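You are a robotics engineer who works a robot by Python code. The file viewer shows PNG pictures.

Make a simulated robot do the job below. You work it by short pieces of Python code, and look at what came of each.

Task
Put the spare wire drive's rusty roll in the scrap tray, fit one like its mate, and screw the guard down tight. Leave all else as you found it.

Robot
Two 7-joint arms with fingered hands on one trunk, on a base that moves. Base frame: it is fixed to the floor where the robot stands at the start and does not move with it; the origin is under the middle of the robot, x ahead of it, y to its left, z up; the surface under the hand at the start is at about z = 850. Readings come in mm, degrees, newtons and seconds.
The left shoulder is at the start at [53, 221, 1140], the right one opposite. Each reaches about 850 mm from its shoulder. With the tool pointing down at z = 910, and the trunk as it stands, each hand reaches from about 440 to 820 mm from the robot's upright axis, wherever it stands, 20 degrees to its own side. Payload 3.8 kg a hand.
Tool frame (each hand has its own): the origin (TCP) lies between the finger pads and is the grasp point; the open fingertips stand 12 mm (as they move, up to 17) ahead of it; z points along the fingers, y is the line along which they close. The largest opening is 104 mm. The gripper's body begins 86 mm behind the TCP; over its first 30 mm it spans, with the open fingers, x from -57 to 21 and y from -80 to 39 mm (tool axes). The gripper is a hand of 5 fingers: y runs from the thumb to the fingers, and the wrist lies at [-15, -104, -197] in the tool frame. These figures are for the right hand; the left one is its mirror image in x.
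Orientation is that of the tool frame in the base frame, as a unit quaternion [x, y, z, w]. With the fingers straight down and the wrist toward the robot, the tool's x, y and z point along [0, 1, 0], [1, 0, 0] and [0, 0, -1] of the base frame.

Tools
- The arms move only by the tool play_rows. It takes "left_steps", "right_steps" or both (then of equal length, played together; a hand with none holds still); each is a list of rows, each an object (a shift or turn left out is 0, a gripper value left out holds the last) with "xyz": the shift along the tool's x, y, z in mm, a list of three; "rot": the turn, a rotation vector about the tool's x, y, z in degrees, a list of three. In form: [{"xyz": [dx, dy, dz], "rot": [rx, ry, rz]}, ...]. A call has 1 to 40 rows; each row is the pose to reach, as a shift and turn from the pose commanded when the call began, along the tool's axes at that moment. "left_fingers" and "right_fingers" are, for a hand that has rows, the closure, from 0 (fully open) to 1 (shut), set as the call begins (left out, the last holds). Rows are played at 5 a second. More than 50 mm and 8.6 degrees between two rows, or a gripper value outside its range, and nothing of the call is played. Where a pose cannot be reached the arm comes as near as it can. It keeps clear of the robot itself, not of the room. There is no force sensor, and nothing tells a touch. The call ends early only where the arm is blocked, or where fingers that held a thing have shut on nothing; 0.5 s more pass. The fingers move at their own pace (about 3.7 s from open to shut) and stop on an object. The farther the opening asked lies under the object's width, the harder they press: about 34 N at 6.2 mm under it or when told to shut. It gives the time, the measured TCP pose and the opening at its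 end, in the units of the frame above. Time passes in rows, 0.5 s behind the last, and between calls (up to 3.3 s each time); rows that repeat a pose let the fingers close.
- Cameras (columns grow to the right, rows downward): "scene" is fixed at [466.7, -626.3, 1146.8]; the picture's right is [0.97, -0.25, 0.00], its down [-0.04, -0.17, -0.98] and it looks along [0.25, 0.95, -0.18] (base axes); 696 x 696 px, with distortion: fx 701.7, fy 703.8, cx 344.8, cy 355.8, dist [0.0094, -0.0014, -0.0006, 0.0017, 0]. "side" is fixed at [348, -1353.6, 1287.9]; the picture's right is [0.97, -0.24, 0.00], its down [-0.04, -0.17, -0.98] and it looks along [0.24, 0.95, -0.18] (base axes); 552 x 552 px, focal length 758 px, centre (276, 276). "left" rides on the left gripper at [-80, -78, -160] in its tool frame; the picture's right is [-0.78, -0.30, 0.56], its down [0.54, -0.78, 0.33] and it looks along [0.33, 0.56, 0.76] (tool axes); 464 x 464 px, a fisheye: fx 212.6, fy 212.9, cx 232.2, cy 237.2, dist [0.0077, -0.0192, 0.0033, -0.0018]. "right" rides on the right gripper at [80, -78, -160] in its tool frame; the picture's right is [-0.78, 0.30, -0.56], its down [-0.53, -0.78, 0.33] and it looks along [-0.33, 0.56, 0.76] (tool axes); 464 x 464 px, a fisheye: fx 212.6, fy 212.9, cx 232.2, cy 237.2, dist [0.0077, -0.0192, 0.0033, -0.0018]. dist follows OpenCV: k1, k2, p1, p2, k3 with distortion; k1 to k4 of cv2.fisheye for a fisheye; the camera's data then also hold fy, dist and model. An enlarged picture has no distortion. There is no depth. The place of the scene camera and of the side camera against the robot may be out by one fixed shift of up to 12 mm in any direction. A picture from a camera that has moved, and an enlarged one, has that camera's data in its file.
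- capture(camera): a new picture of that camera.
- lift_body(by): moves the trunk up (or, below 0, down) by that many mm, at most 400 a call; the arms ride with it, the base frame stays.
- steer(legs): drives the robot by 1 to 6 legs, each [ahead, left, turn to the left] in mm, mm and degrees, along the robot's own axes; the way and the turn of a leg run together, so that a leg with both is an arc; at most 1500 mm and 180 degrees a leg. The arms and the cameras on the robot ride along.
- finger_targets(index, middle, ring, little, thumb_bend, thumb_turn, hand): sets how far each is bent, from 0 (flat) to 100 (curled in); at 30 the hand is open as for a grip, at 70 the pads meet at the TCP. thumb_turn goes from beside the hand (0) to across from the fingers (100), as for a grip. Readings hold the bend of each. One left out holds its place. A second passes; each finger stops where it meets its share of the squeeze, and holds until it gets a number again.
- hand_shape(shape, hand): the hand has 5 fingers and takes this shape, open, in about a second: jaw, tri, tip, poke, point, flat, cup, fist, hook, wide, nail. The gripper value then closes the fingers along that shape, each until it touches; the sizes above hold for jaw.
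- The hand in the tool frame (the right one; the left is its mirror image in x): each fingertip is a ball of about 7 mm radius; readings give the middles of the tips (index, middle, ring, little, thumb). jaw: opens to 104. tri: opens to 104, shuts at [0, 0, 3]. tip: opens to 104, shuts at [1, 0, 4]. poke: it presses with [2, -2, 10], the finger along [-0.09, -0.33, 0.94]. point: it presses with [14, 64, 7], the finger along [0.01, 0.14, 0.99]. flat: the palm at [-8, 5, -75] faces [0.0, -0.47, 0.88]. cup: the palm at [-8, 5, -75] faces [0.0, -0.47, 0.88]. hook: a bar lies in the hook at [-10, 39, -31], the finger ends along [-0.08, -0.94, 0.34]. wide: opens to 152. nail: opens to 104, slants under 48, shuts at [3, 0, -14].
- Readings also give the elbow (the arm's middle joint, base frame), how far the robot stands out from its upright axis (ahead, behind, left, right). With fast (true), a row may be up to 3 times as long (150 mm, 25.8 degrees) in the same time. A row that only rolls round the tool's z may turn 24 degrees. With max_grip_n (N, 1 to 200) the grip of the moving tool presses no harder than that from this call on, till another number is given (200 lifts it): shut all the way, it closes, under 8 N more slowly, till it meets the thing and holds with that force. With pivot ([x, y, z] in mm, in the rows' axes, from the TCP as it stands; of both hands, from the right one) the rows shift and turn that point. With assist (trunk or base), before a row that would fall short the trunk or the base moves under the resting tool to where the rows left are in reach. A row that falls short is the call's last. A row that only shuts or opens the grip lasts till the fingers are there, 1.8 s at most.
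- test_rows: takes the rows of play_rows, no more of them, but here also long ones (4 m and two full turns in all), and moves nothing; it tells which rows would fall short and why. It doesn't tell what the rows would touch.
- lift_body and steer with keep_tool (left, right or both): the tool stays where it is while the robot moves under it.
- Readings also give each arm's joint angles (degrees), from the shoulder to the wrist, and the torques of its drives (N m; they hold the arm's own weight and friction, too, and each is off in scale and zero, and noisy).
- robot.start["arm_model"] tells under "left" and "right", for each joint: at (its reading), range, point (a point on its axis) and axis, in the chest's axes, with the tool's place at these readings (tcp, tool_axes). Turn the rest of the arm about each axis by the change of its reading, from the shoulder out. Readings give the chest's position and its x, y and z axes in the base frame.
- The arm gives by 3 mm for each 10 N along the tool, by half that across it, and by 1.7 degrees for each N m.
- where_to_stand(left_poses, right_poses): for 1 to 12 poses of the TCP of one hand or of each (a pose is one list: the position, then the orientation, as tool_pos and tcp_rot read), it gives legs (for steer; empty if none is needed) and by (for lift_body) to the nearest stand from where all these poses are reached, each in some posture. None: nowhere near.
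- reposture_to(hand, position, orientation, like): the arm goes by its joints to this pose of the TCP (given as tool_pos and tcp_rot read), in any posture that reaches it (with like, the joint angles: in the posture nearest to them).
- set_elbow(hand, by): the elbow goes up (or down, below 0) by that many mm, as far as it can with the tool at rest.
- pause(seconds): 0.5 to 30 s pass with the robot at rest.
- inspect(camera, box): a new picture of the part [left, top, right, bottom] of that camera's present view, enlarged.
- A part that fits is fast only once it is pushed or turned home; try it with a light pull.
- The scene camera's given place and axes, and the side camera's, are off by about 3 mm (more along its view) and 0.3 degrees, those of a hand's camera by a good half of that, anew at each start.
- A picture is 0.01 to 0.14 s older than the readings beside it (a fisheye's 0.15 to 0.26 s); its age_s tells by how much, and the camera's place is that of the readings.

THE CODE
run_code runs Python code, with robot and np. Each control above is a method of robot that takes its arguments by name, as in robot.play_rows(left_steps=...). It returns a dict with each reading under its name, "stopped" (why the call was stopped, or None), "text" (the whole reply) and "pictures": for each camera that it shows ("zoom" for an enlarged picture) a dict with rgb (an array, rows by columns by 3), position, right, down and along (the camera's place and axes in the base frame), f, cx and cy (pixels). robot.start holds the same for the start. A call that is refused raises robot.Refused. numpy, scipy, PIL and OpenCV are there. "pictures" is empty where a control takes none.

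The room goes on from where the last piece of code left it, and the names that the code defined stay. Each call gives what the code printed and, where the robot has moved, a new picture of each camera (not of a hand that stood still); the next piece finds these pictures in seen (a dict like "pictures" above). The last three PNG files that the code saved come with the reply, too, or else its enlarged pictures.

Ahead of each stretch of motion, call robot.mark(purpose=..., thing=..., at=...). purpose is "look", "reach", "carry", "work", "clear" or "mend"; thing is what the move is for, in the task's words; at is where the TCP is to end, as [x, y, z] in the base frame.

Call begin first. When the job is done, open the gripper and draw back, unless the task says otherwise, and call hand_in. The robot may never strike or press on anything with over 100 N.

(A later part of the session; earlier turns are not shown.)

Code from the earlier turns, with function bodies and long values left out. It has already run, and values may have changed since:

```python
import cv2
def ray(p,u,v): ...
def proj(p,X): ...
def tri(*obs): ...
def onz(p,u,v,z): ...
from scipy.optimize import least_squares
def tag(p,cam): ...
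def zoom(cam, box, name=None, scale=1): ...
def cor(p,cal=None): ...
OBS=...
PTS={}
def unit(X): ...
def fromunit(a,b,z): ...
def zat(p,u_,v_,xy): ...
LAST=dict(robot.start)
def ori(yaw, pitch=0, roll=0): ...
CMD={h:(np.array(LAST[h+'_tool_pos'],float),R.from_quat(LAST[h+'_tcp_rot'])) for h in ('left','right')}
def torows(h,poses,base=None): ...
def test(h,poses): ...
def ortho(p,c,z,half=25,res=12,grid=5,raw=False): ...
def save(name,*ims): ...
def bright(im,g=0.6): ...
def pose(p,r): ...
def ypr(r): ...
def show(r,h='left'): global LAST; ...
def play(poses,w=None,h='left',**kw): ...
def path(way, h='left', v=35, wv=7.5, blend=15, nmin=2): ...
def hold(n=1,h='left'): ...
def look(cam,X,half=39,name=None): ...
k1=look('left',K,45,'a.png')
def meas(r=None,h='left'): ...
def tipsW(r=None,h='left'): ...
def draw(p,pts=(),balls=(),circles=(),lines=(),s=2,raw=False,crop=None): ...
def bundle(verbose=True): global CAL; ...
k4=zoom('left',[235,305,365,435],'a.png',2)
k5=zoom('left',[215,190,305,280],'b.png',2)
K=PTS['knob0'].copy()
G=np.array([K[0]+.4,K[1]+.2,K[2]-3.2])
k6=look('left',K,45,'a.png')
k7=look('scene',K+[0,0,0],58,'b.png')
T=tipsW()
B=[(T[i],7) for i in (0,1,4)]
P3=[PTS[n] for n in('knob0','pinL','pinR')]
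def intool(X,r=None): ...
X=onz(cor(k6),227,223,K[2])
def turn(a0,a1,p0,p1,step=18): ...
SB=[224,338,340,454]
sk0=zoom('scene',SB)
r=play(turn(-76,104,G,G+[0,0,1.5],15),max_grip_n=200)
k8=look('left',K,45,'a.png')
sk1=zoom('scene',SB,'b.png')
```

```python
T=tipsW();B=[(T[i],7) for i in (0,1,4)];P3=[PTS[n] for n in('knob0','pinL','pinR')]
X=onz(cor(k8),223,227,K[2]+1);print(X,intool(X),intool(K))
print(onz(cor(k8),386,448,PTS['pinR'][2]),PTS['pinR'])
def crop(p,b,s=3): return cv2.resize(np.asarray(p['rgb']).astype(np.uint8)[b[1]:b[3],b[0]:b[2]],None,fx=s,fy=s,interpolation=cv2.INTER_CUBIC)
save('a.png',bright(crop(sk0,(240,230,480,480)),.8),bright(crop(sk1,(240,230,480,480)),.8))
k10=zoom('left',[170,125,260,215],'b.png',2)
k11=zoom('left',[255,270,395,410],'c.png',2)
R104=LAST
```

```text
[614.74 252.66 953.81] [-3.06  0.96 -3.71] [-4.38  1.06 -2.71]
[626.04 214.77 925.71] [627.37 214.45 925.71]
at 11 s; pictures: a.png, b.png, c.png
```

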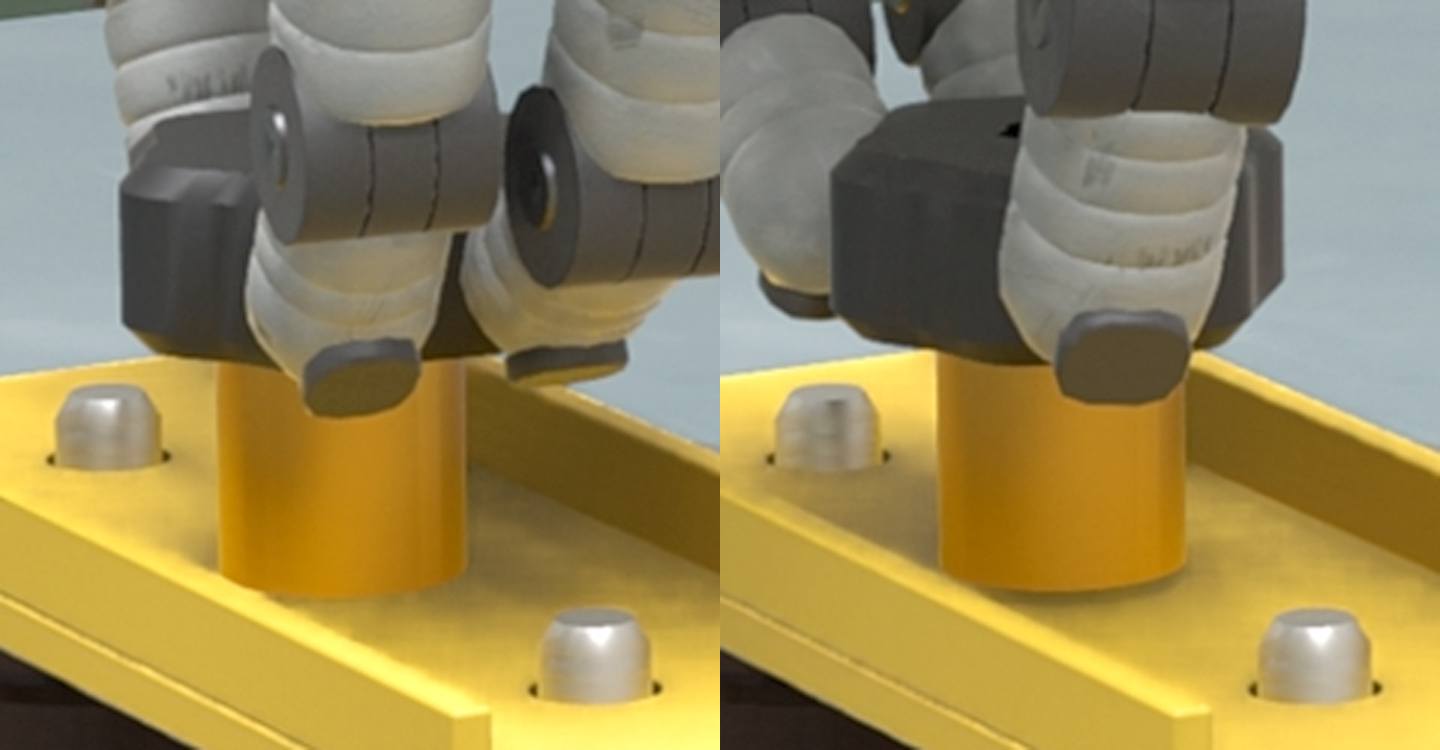

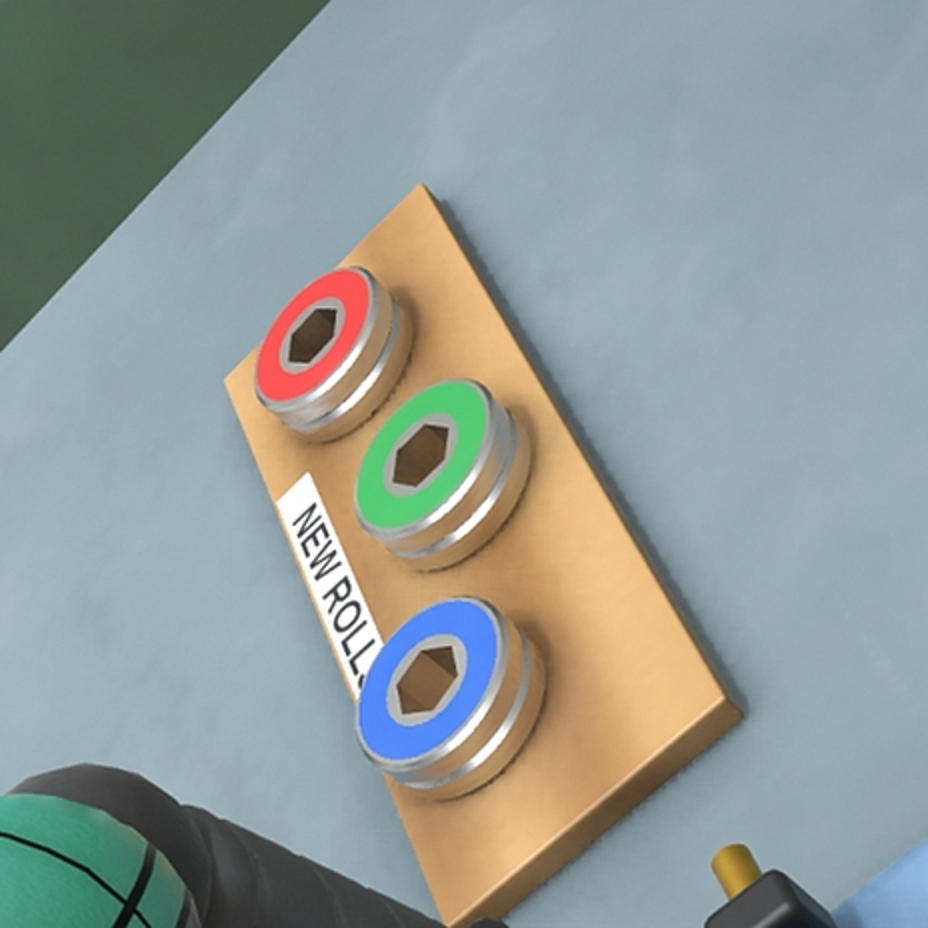

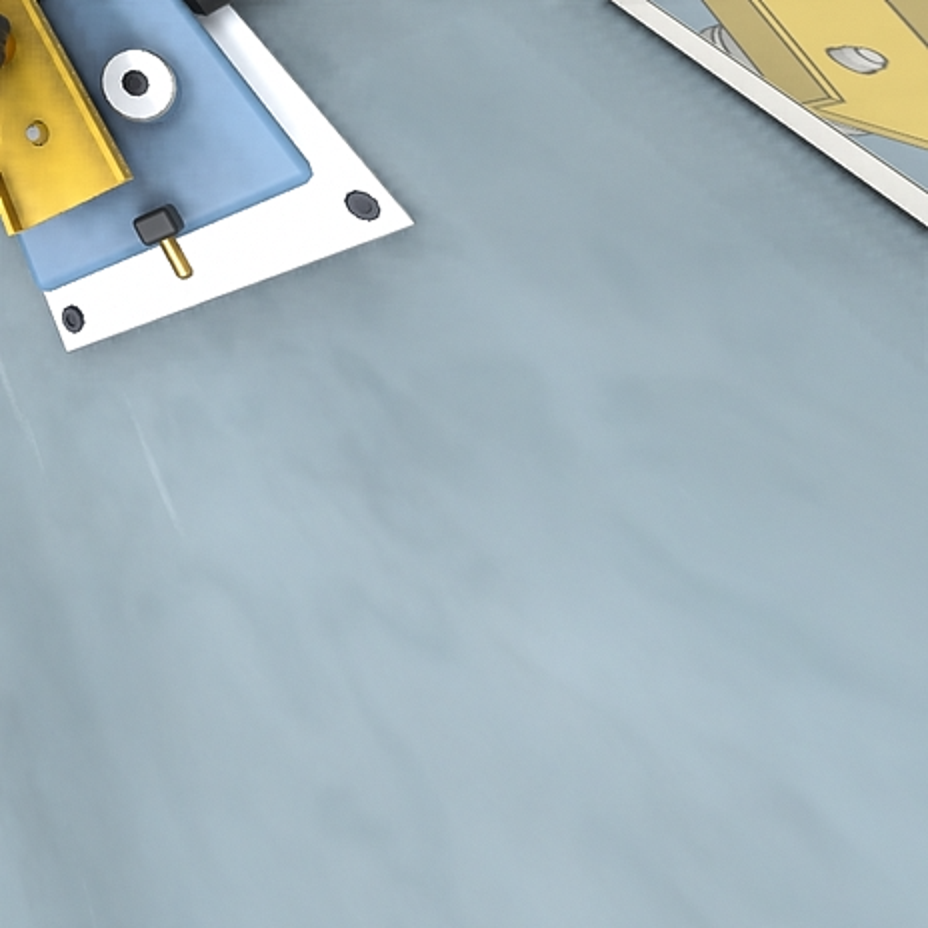

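```python
print(LAST['text'])
OBS['blue'].append((k10,214,340));OBS['green'].append((k10,210.3,227.3));OBS['red'].append((k10,156.5,167.5));OBS['pinR'].append((k8,386,448));OBS['s1'].append((k11,35.8,160));OBS['pinL'].append((k6,388,445.5))
bundle()
robot.mark(purpose='work',thing='guard knob',at=list(G+[0,0,1.5]))
r=play(hold(1),w=44)
print(r['text'])
k12=look('left',K,45,'a.png');sk2=zoom('scene',SB,'b.png')
K=PTS['knob0'].copy()
save('c.png',bright(ortho(k12,K,K[2]+.6)))
```

```text
time: 10.5
left_tool_pos: [612.0, 251.0, 950.1]
left_tcp_rot: [-0.12, 0.993, 0.001, 0.0]
left_gripper_width: 18.8
left_shape: tri
left_bend: [61.0, 63.0, 100.0, 100.0, 62.0, 100.0]
left_fingertips: [[-9.3, 18.5, 3.7], [8.1, 16.3, 3.9], [25.3, -3.4, -66.3], [36.6, -6.0, -71.5], [1.0, -18.9, 2.7]]
left_joint angles: [100.6, 22.2, -92.3, 55.8, 65.6, -116.1, 131.0]
left_joint torques: [20.85, 1.95, 6.6, -1.7, -2.46, 1.57, 0.53]
left_elbow: [334.5, 304.7, 1145.9]
right_tool_pos: [480.5, 17.2, 1031.4]
right_tcp_rot: [0.707, 0.707, 0.0, 0.0]
right_gripper_width: 103.7
right_shape: jaw
right_bend: [30.0, 30.0, 30.0, 30.0, 30.0, 97.0]
right_fingertips: [[5.6, 58.2, 2.9], [-10.7, 59.0, 3.8], [-28.2, 58.5, -0.3], [-42.7, 57.1, -18.5], [-0.1, -59.3, 1.8]]
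right_joint angles: [87.7, 20.2, -64.6, 110.5, -131.5, 107.3, -106.7]
right_joint torques: [15.07, -0.01, 4.19, 0.5, -0.42, -0.47, -0.18]
right_elbow: [333.6, -297.7, 1097.1]
left joints allow a turn about the tool's z of: [210.0, -20.0]
trunk travel left (down, up): [-218.0, 238.0]
robot x, y, heading: [1.5, 0.1, 0.2]
stands out: [678.0, 316.0, 371.0, 360.0]
chest position: [12.6, -0.9, 1144.3]
chest axes: [[0.9888, 0.0002, -0.149], [-0.0001, 1.0, 0.0005], [0.149, -0.0005, 0.9888]]
knob0 [615.47 252.99 952.99] [0.06 0.57 0.56 0.17 0.24] 
pinL [604.02 291.57 925.91] [0.08 0.69 0.63 0.29 0.28 0.8 ] 
pinR [626.85 214.63 925.88] [0.12 0.49 0.52 0.13 0.06 0.28] 
gNLt [572.27 310.27 928.78] [0.1  0.25 0.47 0.26] 
gNRt [610.9  180.46 928.34] [0.09 0.61 0.69 0.98] 
gNRb [610.93 180.95 917.69] [0.22 0.9  0.57] 
gFRt [658.61 195.31 928.87] [0.06 0.58 0.98 0.39] 
gFLt [619.22 324.3  929.75] [0.09 0.11] 
s1 [601.23 139.88 862.11] [0.1  0.69 0.48 0.14 0.25 0.25] 
s2 [541.14 339.67 861.94] [0.12 0.25 0.43 0.2  0.46 0.13] 
blue [529.17 455.23 872.76] [0.07 0.28 0.11 0.48] 
green [531.31 517.66 872.5 ] [0.09 0.6  0.84] 
red [501.82 576.07 873.07] [0.09 0.47 0.26] 
woodNR [518.96 406.79 857.98] [0.19 0.76 0.2 ] 
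th1 [603.45 284.88 981.76] [0.25 0.46] [-0.71 -0.14  0.34]
in1 [611.14 219.04 980.23] [0.07 0.26] [-0.4  -0.23 -0.03]
mi1 [628.5  222.78 981.32] [0.05 0.2 ] [-0.46  0.25 -0.17]
{'scene': array([ 8.32,  1.02, -5.53,  0.2 , -0.22,  0.16]), 'side': array([ 5.62, -0.19, -0.52, -0.11, -0.06,  0.19]), 'left': array([-0.17, -0.54,  4.8 ,  0.05,  0.04, -0.03]), 'right': array([-0.24,  1.3 , -2.81,  0.03, -0.03,  0.11])}
t 12.0 stopped None | pos [616.8, 253.4, 950.6] ypr [103.89   0.     0.  ] | cmd [616.41 253.27 951.11] [104.   0.   0.] | w 45.7
  tips [[-8.6, 29.1, 4.2], [9.0, 28.7, 3.3], [25.6, -7.0, -56.8], [37.0, -7.7, -63.9], [0.2, -29.1, 2.9]] bend [53.0, 53.0, 96.0, 97.0, 51.0, 100.0]
  q [100.8, 21.8, -92.4, 54.6, 65.4, -115.8, 130.4] tau [17.81, -0.26, 6.07, -0.51, -0.52, -0.45, -0.05] elbow [336.7, 297.7, 1149.5] chest [14.1, 0.1, 1144.5]
time: 12.0
left_tool_pos: [616.8, 253.4, 950.6]
left_tcp_rot: [-0.121, 0.993, 0.0, 0.0]
left_gripper_width: 45.7
left_shape: tri
left_bend: [53.0, 53.0, 96.0, 97.0, 51.0, 100.0]
left_fingertips: [[-8.6, 29.1, 4.2], [9.0, 28.7, 3.3], [25.6, -7.0, -56.8], [37.0, -7.7, -63.9], [0.2, -29.1, 2.9]]
left_joint angles: [100.8, 21.8, -92.4, 54.6, 65.4, -115.8, 130.4]
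left_joint torques: [17.81, -0.26, 6.07, -0.51, -0.52, -0.45, -0.05]
left_elbow: [336.7, 297.7, 1149.5]
right_tool_pos: [481.0, 18.0, 1030.4]
right_tcp_rot: [0.707, 0.707, 0.0, -0.001]
right_gripper_width: 103.7
right_shape: jaw
right_bend: [30.0, 30.0, 30.0, 30.0, 30.0, 97.0]
right_fingertips: [[5.6, 58.2, 2.9], [-10.7, 59.0, 3.8], [-28.2, 58.5, -0.3], [-42.7, 57.1, -18.5], [-0.1, -59.3, 1.8]]
right_joint angles: [87.7, 20.2, -64.6, 110.5, -131.5, 107.3, -106.7]
right_joint torques: [15.72, 0.23, 4.5, 0.01, -0.44, -0.38, -0.25]
right_elbow: [333.6, -297.7, 1097.1]
left joints allow a turn about the tool's z of: [210.0, -20.0]
trunk travel left (down, up): [-218.0, 238.0]
robot x, y, heading: [1.6, 0.2, 0.2]
stands out: [682.0, 316.0, 369.0, 359.0]
chest position: [14.1, 0.1, 1144.5]
chest axes: [[0.9887, 0.0, -0.1501], [0.0, 1.0, 0.0], [0.1501, 0.0, 0.9887]]
at 12 s; pictures: scene, left, side, a.png, b.png, c.png
```

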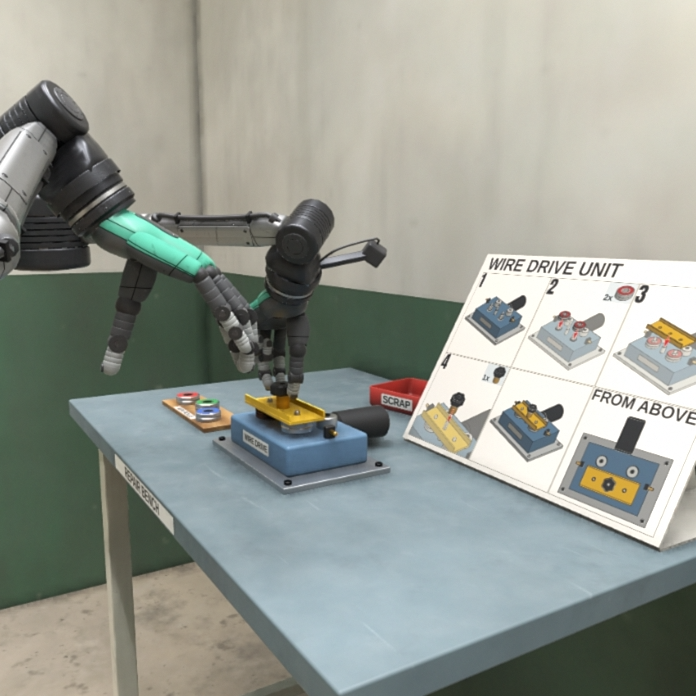

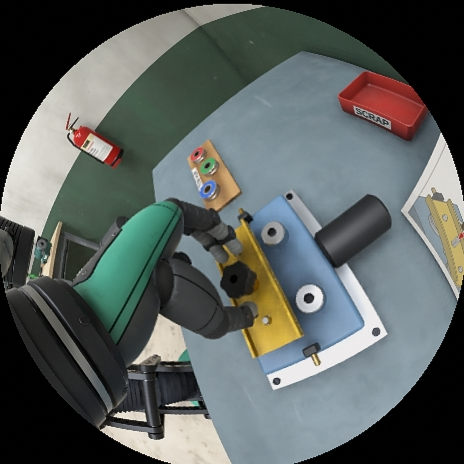

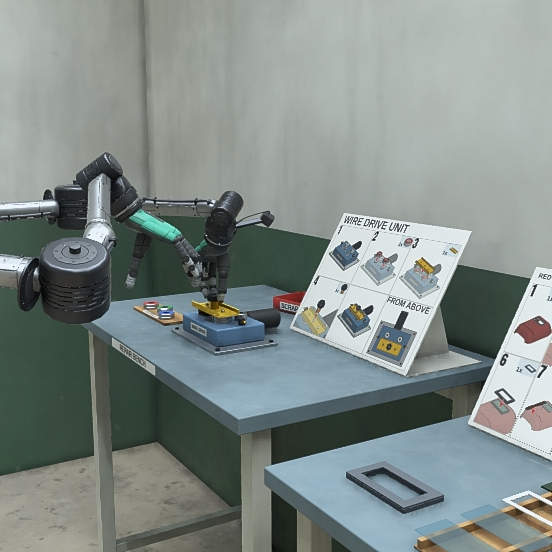

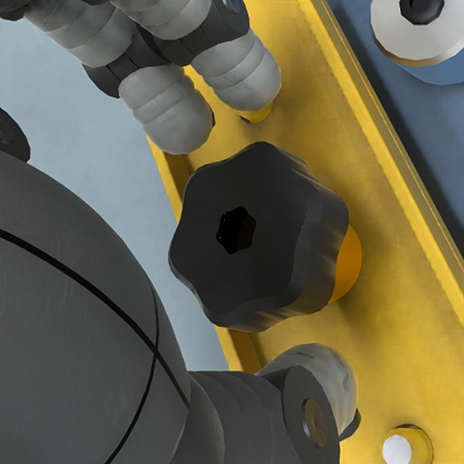

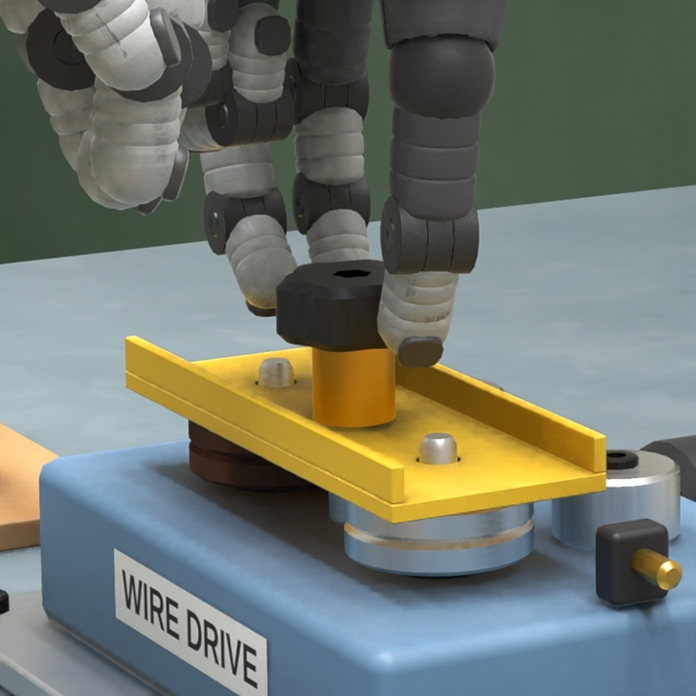

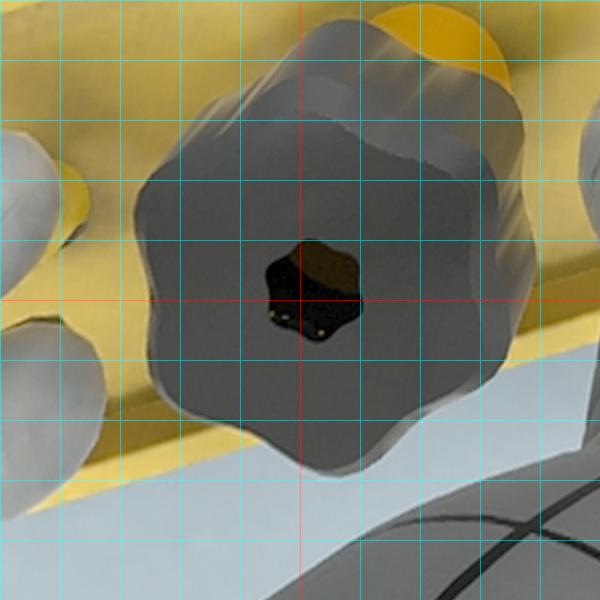

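```python
def shank_bottom(p):
    im=np.asarray(p['rgb']).astype(float)[:,345:365].mean(1)
    f=im[:,1]/np.maximum(im[:,0],1)   # brass ~0.6, yellow ~0.8, steel ~0.9
    ys=np.arange(372,445); i=ys[np.argmax(f[ys]>0.72)]
    return i-1+(0.72-f[i-1])/(f[i]-f[i-1])
print([shank_bottom(p) for p in (sk0,sk1,sk2)])
y0=shank_bottom(sk0)
def rise(p): return (y0-shank_bottom(p))*0.221
G=np.array([615.9,252.7,949.9])
h=rise(sk2);print('rise',h)
robot.mark(purpose='work',thing='guard knob',at=list(G+[0,0,h+2.5]))
r=play(turn(104,-85.5,CMD['left'][0],G+[0,0,h],20))
r=play(hold(1),w=0,max_grip_n=14)
r=play(turn(-85.5,94.5,G+[0,0,h],G+[0,0,h+2.5],18))
k13=look('left',K,45,'a.png');sk3=zoom('scene',SB,'b.png');print('rise',rise(sk3))
```

```text
[np.float64(429.4737788944724), np.float64(427.75090574741586), np.float64(427.6517163400415)]
rise 0.4026758245292258
t 14.9 stopped None | pos [614.8, 252.9, 951.2] ypr [-85.53  -0.35   0.1 ] | cmd [615.9 252.7 950.3] [-85.5   0.    0. ] | w 45.5
  tips [[-8.6, 29.1, 4.2], [9.0, 28.7, 3.3], [24.4, -7.1, -55.5], [37.0, -8.0, -62.0], [0.2, -29.1, 2.9]] bend [53.0, 53.0, 95.0, 96.0, 51.0, 100.0]
  q [96.2, 40.5, -82.8, 51.0, 121.1, -83.7, -76.3] tau [16.65, -0.48, 7.17, 0.24, 0.64, 0.14, 0.03] elbow [293.6, 386.6, 1131.0] chest [14.0, 0.2, 1144.5]
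t 16.6 stopped None | pos [615.0, 252.8, 951.0] ypr [-85.3   -0.11  -0.  ] | cmd [615.9 252.7 950.3] [-85.5   0.    0. ] | w 27.0
  tips [[-8.3, 18.5, 3.8], [9.2, 19.1, 3.3], [24.6, -6.7, -60.0], [36.2, -6.9, -65.8], [-0.2, -22.4, 2.8]] bend [61.0, 61.0, 98.0, 100.0, 59.0, 100.0]
  q [96.2, 40.5, -82.9, 51.0, 121.0, -83.6, -76.1] tau [16.66, 0.16, 7.11, 0.65, 0.59, 0.13, 0.01] elbow [293.6, 386.6, 1131.0] chest [14.1, -0.0, 1144.5]
t 19.6 stopped None | pos [616.2, 253.2, 951.4] ypr [94.7  -0.23  0.11] | cmd [615.9 252.7 952.8] [94.5  0.   0. ] | w 26.3
  tips [[-7.7, 18.6, 4.1], [7.6, 19.3, 4.0], [25.3, -5.2, -65.2], [36.9, -6.9, -71.4], [-0.9, -20.8, 3.2]] bend [61.0, 61.0, 100.0, 100.0, 59.0, 100.0]
  q [104.1, 25.2, -98.2, 62.4, 68.0, -111.1, 126.5] tau [19.45, -1.15, 8.09, -0.83, -0.79, -0.41, 0.08] elbow [328.6, 317.6, 1163.7] chest [13.8, -0.3, 1145.5]
rise 0.8529447255114116
at 20 s; pictures: scene, left, side, a.png, b.png
```

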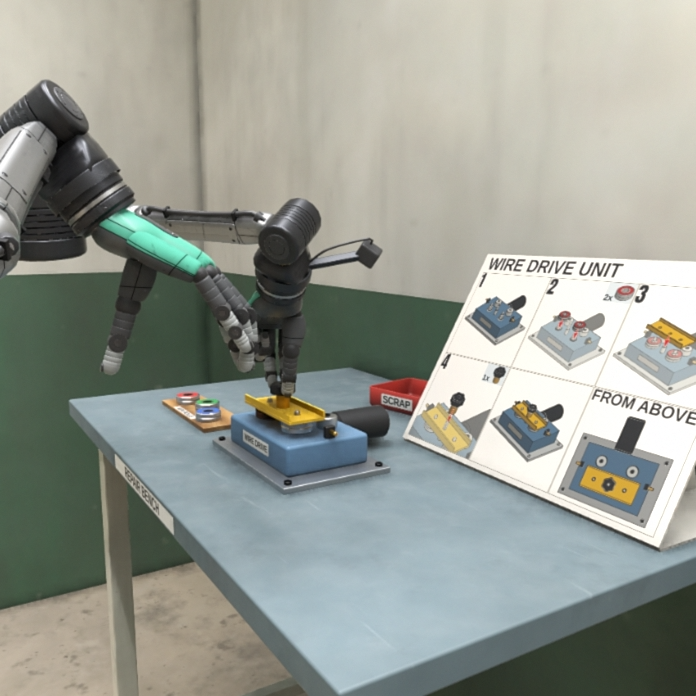

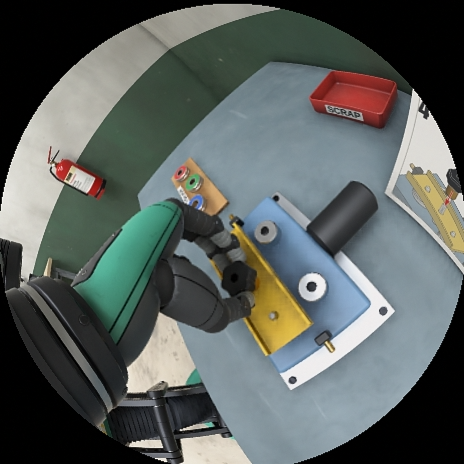

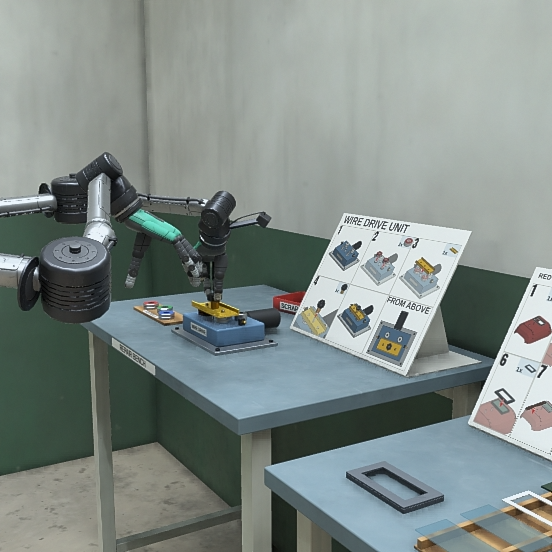

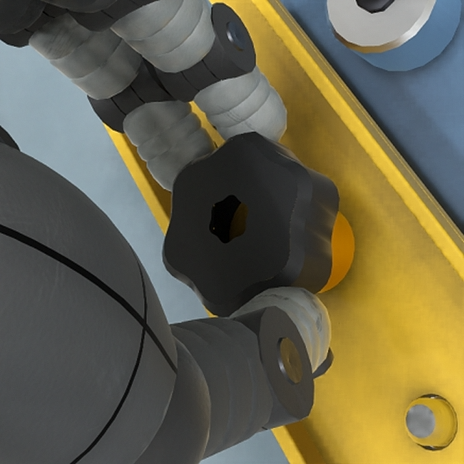

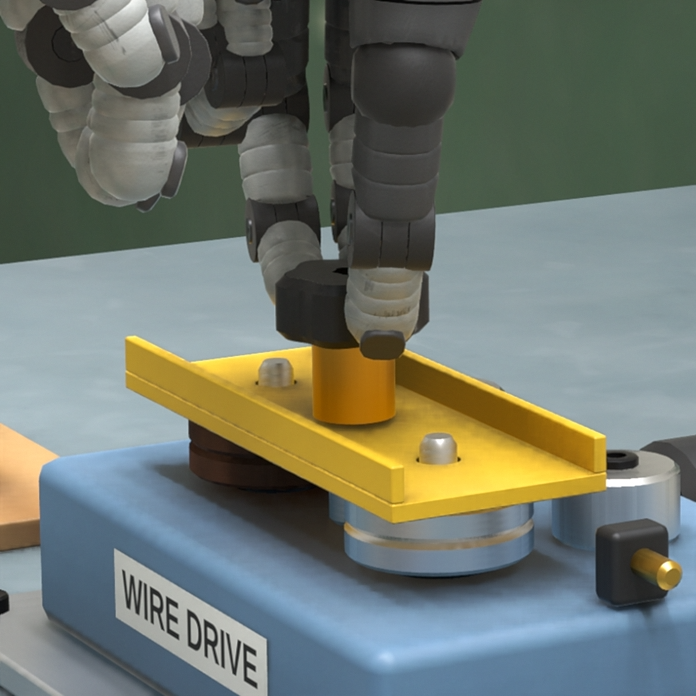

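```python
NST=2
def unscrew():
    global h,NST,skl
    h=rise(zoom('scene',SB))
    robot.mark(purpose='work',thing='guard knob',at=list(G+[0,0,h+2.8]))
    play(hold(1),w=43)
    play(turn(94.5,-85.5,CMD['left'][0],G+[0.4,0,h-.3],21))
    play(hold(1),w=0,max_grip_n=14)
    play(turn(-85.5,94.5,CMD['left'][0],G+[0,0,h+2.8],19))
    skl=zoom('scene',SB,'b.png');h2=rise(skl);NST+=1
    print('stroke',NST,'rise',h2)
    return h2-h
for i in range(2):
    d=unscrew()
    if d>1.0 or d<0.2: break
k13=look('left',K,45,'a.png')
```

```text
t 21.1 stopped None | pos [615.5, 251.8, 952.8] ypr [94.59 -0.34 -0.01] | cmd [615.9 252.7 952.8] [94.5  0.   0. ] | w 43.4
  tips [[-9.2, 29.1, 3.4], [7.3, 28.0, 3.5], [25.5, -6.5, -55.5], [36.8, -9.3, -61.9], [0.2, -29.4, 3.3]] bend [53.0, 54.0, 96.0, 96.0, 53.0, 100.0]
  q [104.2, 25.1, -98.2, 62.4, 68.1, -111.1, 126.4] tau [16.97, -0.03, 6.66, -1.02, -0.57, -0.41, 0.0] elbow [329.4, 318.3, 1162.5] chest [13.5, -0.7, 1145.5]
t 23.8 stopped None | pos [617.4, 251.8, 949.7] ypr [-85.41  -0.46  -0.02] | cmd [616.3  252.7  950.45] [-85.5   0.    0. ] | w 43.4
  tips [[-9.2, 29.1, 3.4], [7.3, 28.0, 3.5], [25.0, -7.3, -55.5], [36.8, -8.5, -62.6], [0.2, -29.4, 3.3]] bend [53.0, 54.0, 95.0, 96.0, 53.0, 100.0]
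  q [96.4, 39.9, -84.0, 50.1, 122.0, -83.4, -76.9] tau [16.81, -0.39, 6.91, 0.02, 0.58, 0.17, 0.03] elbow [291.6, 383.2, 1135.4] chest [13.6, -0.4, 1146.8]
t 25.7 stopped None | pos [617.2, 251.9, 949.8] ypr [-85.41  -0.22  -0.12] | cmd [616.3  252.7  950.45] [-85.5   0.    0. ] | w 26.1
  tips [[-9.4, 17.4, 4.2], [9.1, 16.8, 3.1], [24.9, -7.5, -61.4], [36.5, -8.0, -67.2], [1.6, -23.3, 2.6]] bend [62.0, 63.0, 99.0, 100.0, 58.0, 100.0]
  q [96.4, 40.0, -84.0, 50.2, 122.0, -83.3, -76.7] tau [16.53, 0.79, 6.74, -0.06, 0.42, -0.02, 0.03] elbow [291.6, 383.2, 1135.4] chest [13.5, -0.7, 1146.8]
t 28.6 stopped None | pos [616.1, 253.9, 952.4] ypr [94.7  -0.12  0.11] | cmd [615.9  252.7  953.55] [94.5  0.   0. ] | w 23.3
  tips [[-8.9, 16.3, 4.3], [9.5, 17.1, 3.5], [25.1, -5.4, -65.0], [37.0, -5.8, -71.3], [2.4, -22.9, 3.1]] bend [62.0, 62.0, 100.0, 100.0, 59.0, 100.0]
  q [104.3, 25.3, -98.8, 62.4, 68.6, -110.7, 126.4] tau [19.1, -2.32, 8.22, -0.95, -0.78, 0.32, 0.16] elbow [328.5, 319.8, 1165.2] chest [13.4, -0.1, 1146.4]
stroke 3 rise 1.9024904475698805
at 29 s; pictures: scene, side, b.png, a.png
```

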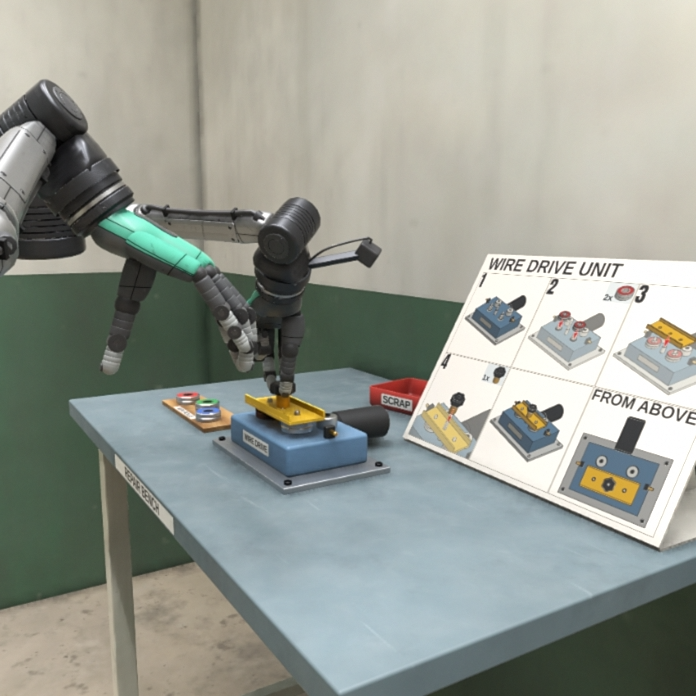

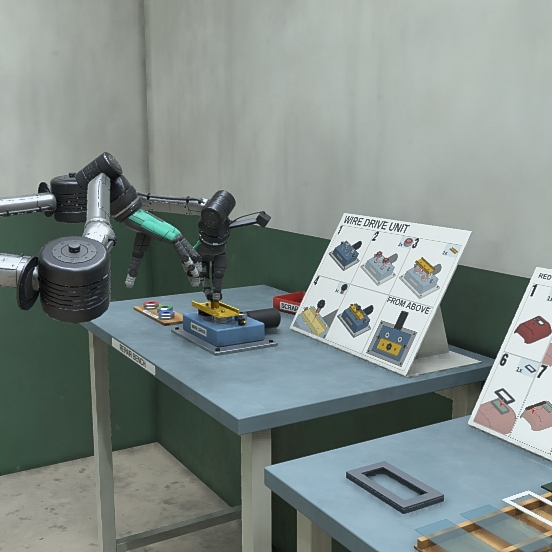

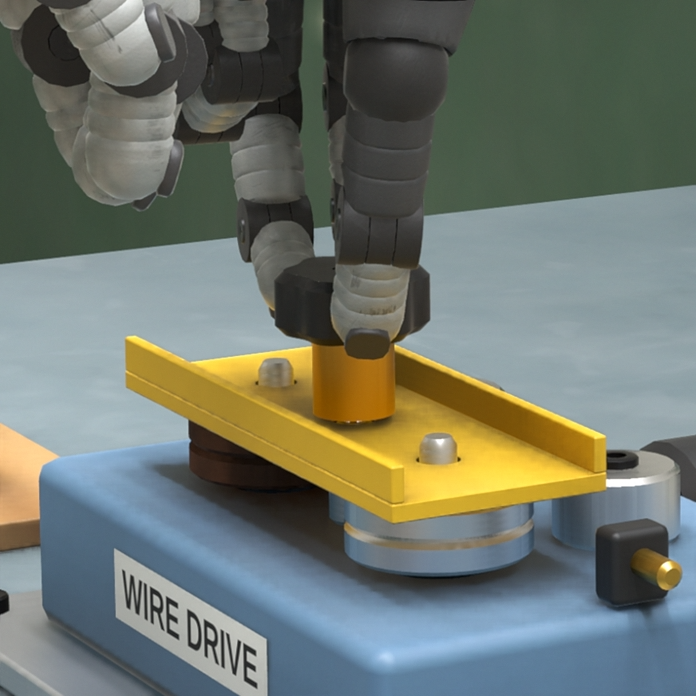

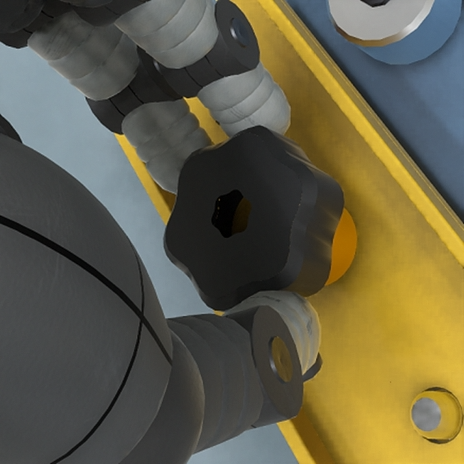

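```python
def shank_bottom(p):
    out=[]
    for c0,c1 in ((320,330),(378,388)):
        im=np.asarray(p['rgb']).astype(float)[:,c0:c1].mean(1)
        f=im[:,1]/np.maximum(im[:,0],1); g=np.gradient(cv2.GaussianBlur(f[:,None],(1,0),0.01,sigmaY=.8)[:,0])
        ys=np.arange(372,436); i=ys[np.argmax(g[ys])]
        out.append(i+0.5*(g[i-1]-g[i+1])/(g[i-1]-2*g[i]+g[i+1]))
    return np.array(out)
y0=shank_bottom(sk0)
def rise(p): return float(np.mean(y0-shank_bottom(p))*0.221)
sk4=skl
print([(shank_bottom(p),round(rise(p),2)) for p in (sk0,sk1,sk2,sk3,sk4)])
save('a.png',*[bright(crop(p,(270,240,440,440),2),.8) for p in (sk0,sk2,sk3,sk4)])
save('c.png',bright(ortho(k13,K,K[2]+1.7)))
```

```text
[(array([426.03, 425.85]), 0.0), (array([424.26, 423.88]), 0.41), (array([424.45, 424.63]), 0.31), (array([422.37, 422.39]), 0.79), (array([419.89, 419.85]), 1.34)]
at 29 s; pictures: a.png, c.png
```

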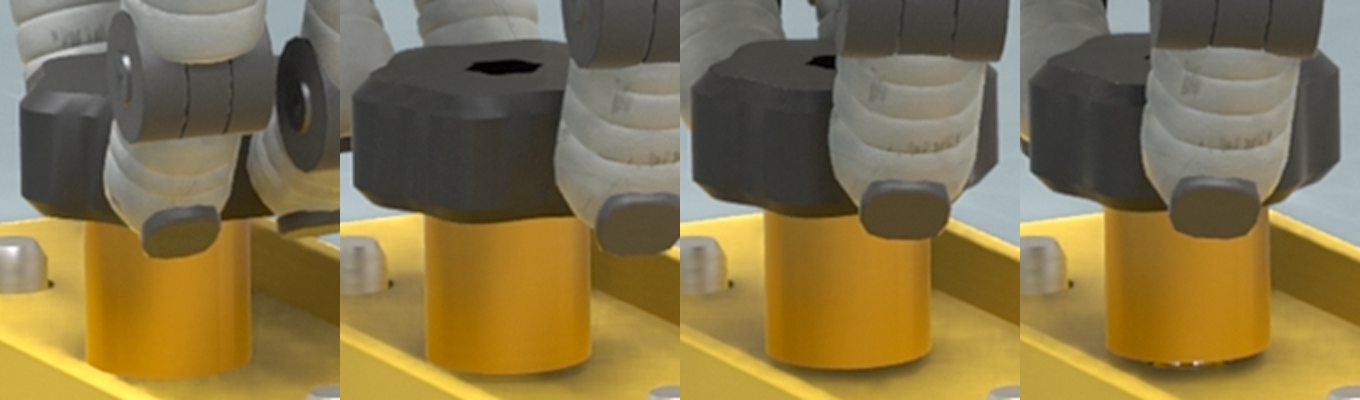

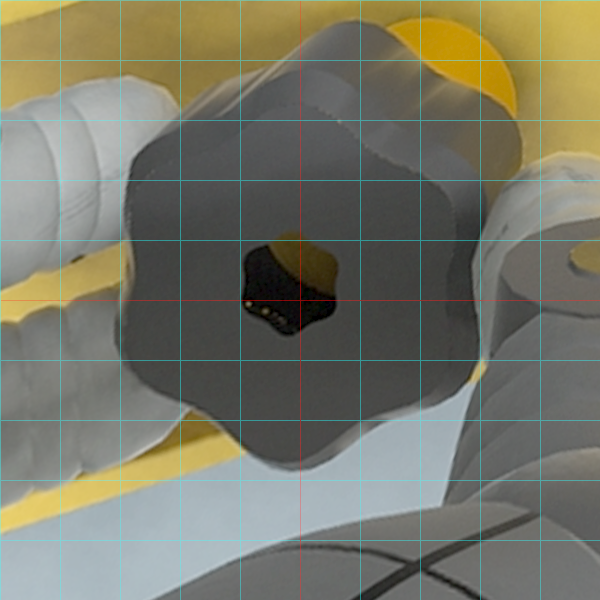

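```python
def lobes(p,z,c=None):
    c=K if c is None else c
    res=12;half=25
    im=ortho(p,c,z,half,res,grid=0).astype(float); g=im.max(2)
    cam=cor(p)['position'];a0=np.degrees(np.arctan2(c[1]-cam[1],c[0]-cam[0]))
    pts=[]
    for a in np.radians(np.arange(a0-5,a0+75,2)):
        rr=np.arange(9,21,.1);val=cv2.remap(g.astype(np.float32),((half-rr*np.sin(a))*res).astype(np.float32)[None],((half-rr*np.cos(a))*res).astype(np.float32)[None],cv2.INTER_LINEAR)[0]
        i=np.argmax(val>val[:15].mean()+35)
        if i>0: pts.append((a,rr[i]))
    a,rr=np.array(pts).T;P=np.stack([rr*np.cos(a),rr*np.sin(a)],1)
    def f(x):
        Q=P-x[:2];return np.r_[np.hypot(*Q.T)-(x[3]+0.85*np.cos(6*(np.arctan2(Q[:,1],Q[:,0])-np.radians(x[2])))),(x[3]-14.6)*1,x[:2]*.1]
    s=min((least_squares(f,[0,0,ph,14.6],loss='soft_l1',f_scale=.3) for ph in (-20,0,20)),key=lambda s:s.cost)
    return (s.x[2]+30)%60-30,s.x[:2],s.cost
print(lobes(k13,K[2]+1.7),lobes(k12,K[2]+.6))
def unscrew():
    global h,NST,skl,kl
    h=rise(zoom('scene',SB)); ph,_,cost=lobes(look('left',K,45),K[2]+h)
    a0=-90+(np.clip(ph,-8,14) if cost<1.5 else 2)
    robot.mark(purpose='work',thing='guard knob',at=list(G+[0,0,h+2.8]))
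    play(hold(1),w=43)
    play(turn(ypr(CMD['left'][1])[0],a0,CMD['left'][0],G+[0,0.4,h],21))
    play(hold(1),w=0,max_grip_n=12)
    play(turn(a0,96,CMD['left'][0],G+[0,0,h+2.8],19))
    skl=zoom('scene',SB,'b.png');h2=rise(skl);NST+=1
    print('stroke',NST,'lobe',ph,cost,'rise',h2)
    return h2-h
for i in range(2):
    d=unscrew()
    if d>1.0 or d<0.2: break
k13=look('left',K,45,'a.png')
```

```text
(np.float64(-2.311795805421646), array([1. , 0.3]), np.float64(1.1333092566876435)) (np.float64(4.813785360088204), array([ 1.04, -1.63]), np.float64(0.931826467159799))
t 30.1 stopped None | pos [616.1, 254.1, 954.9] ypr [94.59  0.11  0.12] | cmd [615.9  252.7  953.55] [94.5  0.   0. ] | w 43.4
  tips [[-9.2, 29.8, 4.4], [8.8, 28.9, 3.4], [24.1, -7.4, -57.6], [35.7, -8.1, -62.7], [1.1, -30.3, 3.6]] bend [53.0, 53.0, 96.0, 97.0, 53.0, 100.0]
  q [104.4, 25.3, -98.7, 62.4, 68.7, -110.7, 126.4] tau [17.0, -0.66, 6.62, -0.79, -0.58, -0.42, -0.02] elbow [330.4, 323.0, 1163.7] chest [13.6, -0.6, 1146.4]
t 32.8 stopped None | pos [615.1, 252.9, 950.6] ypr [-91.83  -0.57   0.12] | cmd [615.9  253.1  951.23] [-91.79   0.     0.  ] | w 43.2
  tips [[-9.2, 29.8, 4.4], [8.8, 28.9, 3.4], [24.1, -6.6, -55.4], [36.1, -7.7, -62.0], [0.6, -30.0, 3.1]] bend [53.0, 53.0, 95.0, 96.0, 53.0, 100.0]
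  q [97.8, 37.0, -85.7, 44.8, 124.0, -88.1, -84.2] tau [17.11, 0.22, 6.44, 0.26, 0.6, 0.19, 0.04] elbow [304.4, 371.7, 1135.3] chest [15.0, 0.9, 1143.6]
t 35.0 stopped None | pos [615.4, 253.0, 950.2] ypr [-91.83  -0.23   0.  ] | cmd [615.9  253.1  951.23] [-91.79   0.     0.  ] | w 26.9
  tips [[-9.5, 19.7, 3.7], [7.6, 20.1, 3.3], [25.6, -5.6, -65.0], [37.3, -5.9, -70.7], [-0.2, -20.2, 2.1]] bend [61.0, 61.0, 100.0, 100.0, 59.0, 100.0]
  q [97.8, 36.9, -85.7, 44.5, 124.0, -88.1, -84.1] tau [17.99, 1.42, 6.99, -0.41, 0.33, 0.37, -0.07] elbow [304.4, 371.7, 1135.3] chest [14.9, 0.5, 1143.6]
t 37.9 stopped None | pos [615.3, 254.0, 952.4] ypr [96.19  0.01 -0.11] | cmd [615.9  252.7  954.03] [96.  0.  0.] | w 25.3
  tips [[-8.2, 18.4, 4.0], [8.2, 19.5, 4.3], [26.7, -5.6, -65.9], [37.3, -5.9, -70.7], [0.6, -21.9, 3.2]] bend [61.0, 61.0, 100.0, 100.0, 59.0, 100.0]
  q [105.9, 24.7, -101.5, 61.7, 71.4, -110.0, 128.1] tau [20.92, -0.05, 7.6, -2.49, -1.4, -1.06, 0.08] elbow [329.8, 317.6, 1170.3] chest [14.2, -0.4, 1143.8]
stroke 4 lobe -1.794335737113535 1.4315972645859636 rise 2.0346409676066766
t 39.4 stopped None | pos [613.9, 253.5, 954.9] ypr [95.96  0.    0.  ] | cmd [615.9  252.7  954.03] [96.  0.  0.] | w 43.1
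  tips [[-8.7, 28.7, 3.6], [7.8, 28.6, 3.9], [25.5, -8.0, -58.7], [35.9, -8.1, -63.0], [0.0, -31.2, 3.2]] bend [53.0, 53.0, 97.0, 97.0, 53.0, 100.0]
  q [106.1, 24.7, -101.5, 61.5, 71.5, -110.2, 127.6] tau [17.06, -0.07, 6.58, -1.19, -0.58, -0.4, 0.0] elbow [327.4, 318.0, 1170.9] chest [13.0, 0.2, 1144.6]
t 42.1 stopped None | pos [614.7, 252.1, 952.4] ypr [-87.36  -0.34  -0.12] | cmd [615.9  253.1  951.91] [-87.15   0.     0.  ] | w 43.1
  tips [[-8.7, 28.7, 3.6], [7.8, 28.6, 3.9], [25.2, -6.7, -55.8], [36.0, -8.5, -62.1], [0.0, -31.2, 3.2]] bend [53.0, 53.0, 95.0, 96.0, 53.0, 100.0]
  q [97.2, 39.7, -85.3, 49.2, 123.3, -84.5, -79.0] tau [17.28, -0.41, 7.07, 0.15, 0.57, 0.25, 0.03] elbow [296.0, 386.4, 1139.7] chest [12.5, 0.1, 1146.2]
t 43.6 stopped None | pos [614.7, 252.5, 952.4] ypr [-87.25  -0.34  -0.01] | cmd [615.9  253.1  951.91] [-87.15   0.     0.  ] | w 24.7
  tips [[-9.0, 17.6, 5.1], [8.1, 20.4, 4.2], [24.5, -7.3, -61.0], [36.5, -7.0, -65.8], [-0.9, -20.4, 2.5]] bend [60.0, 60.0, 99.0, 99.0, 59.0, 100.0]
  q [97.3, 39.6, -85.4, 49.3, 123.2, -84.4, -78.7] tau [16.63, 0.53, 7.08, -0.26, 0.46, 0.35, -0.05] elbow [296.0, 386.4, 1139.7] chest [12.4, -0.1, 1146.2]
t 46.4 stopped None | pos [616.9, 253.8, 954.2] ypr [95.96  0.11  0.01] | cmd [615.9  252.7  954.71] [96.  0.  0.] | w 24.7
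  tips [[-9.7, 18.4, 4.5], [8.8, 19.8, 4.5], [24.7, -4.0, -66.4], [37.4, -5.5, -70.8], [0.2, -21.5, 4.0]] bend [61.0, 61.0, 100.0, 100.0, 60.0, 100.0]
  q [106.7, 24.5, -102.6, 61.4, 72.6, -109.5, 127.8] tau [19.32, -0.47, 7.42, -1.95, -0.9, -1.06, 0.03] elbow [331.1, 317.1, 1173.4] chest [14.5, -0.6, 1144.6]
stroke 5 lobe 2.854492576959288 1.4844215657684743 rise 2.766007459608622
at 46 s; pictures: scene, side, b.png, a.png
```

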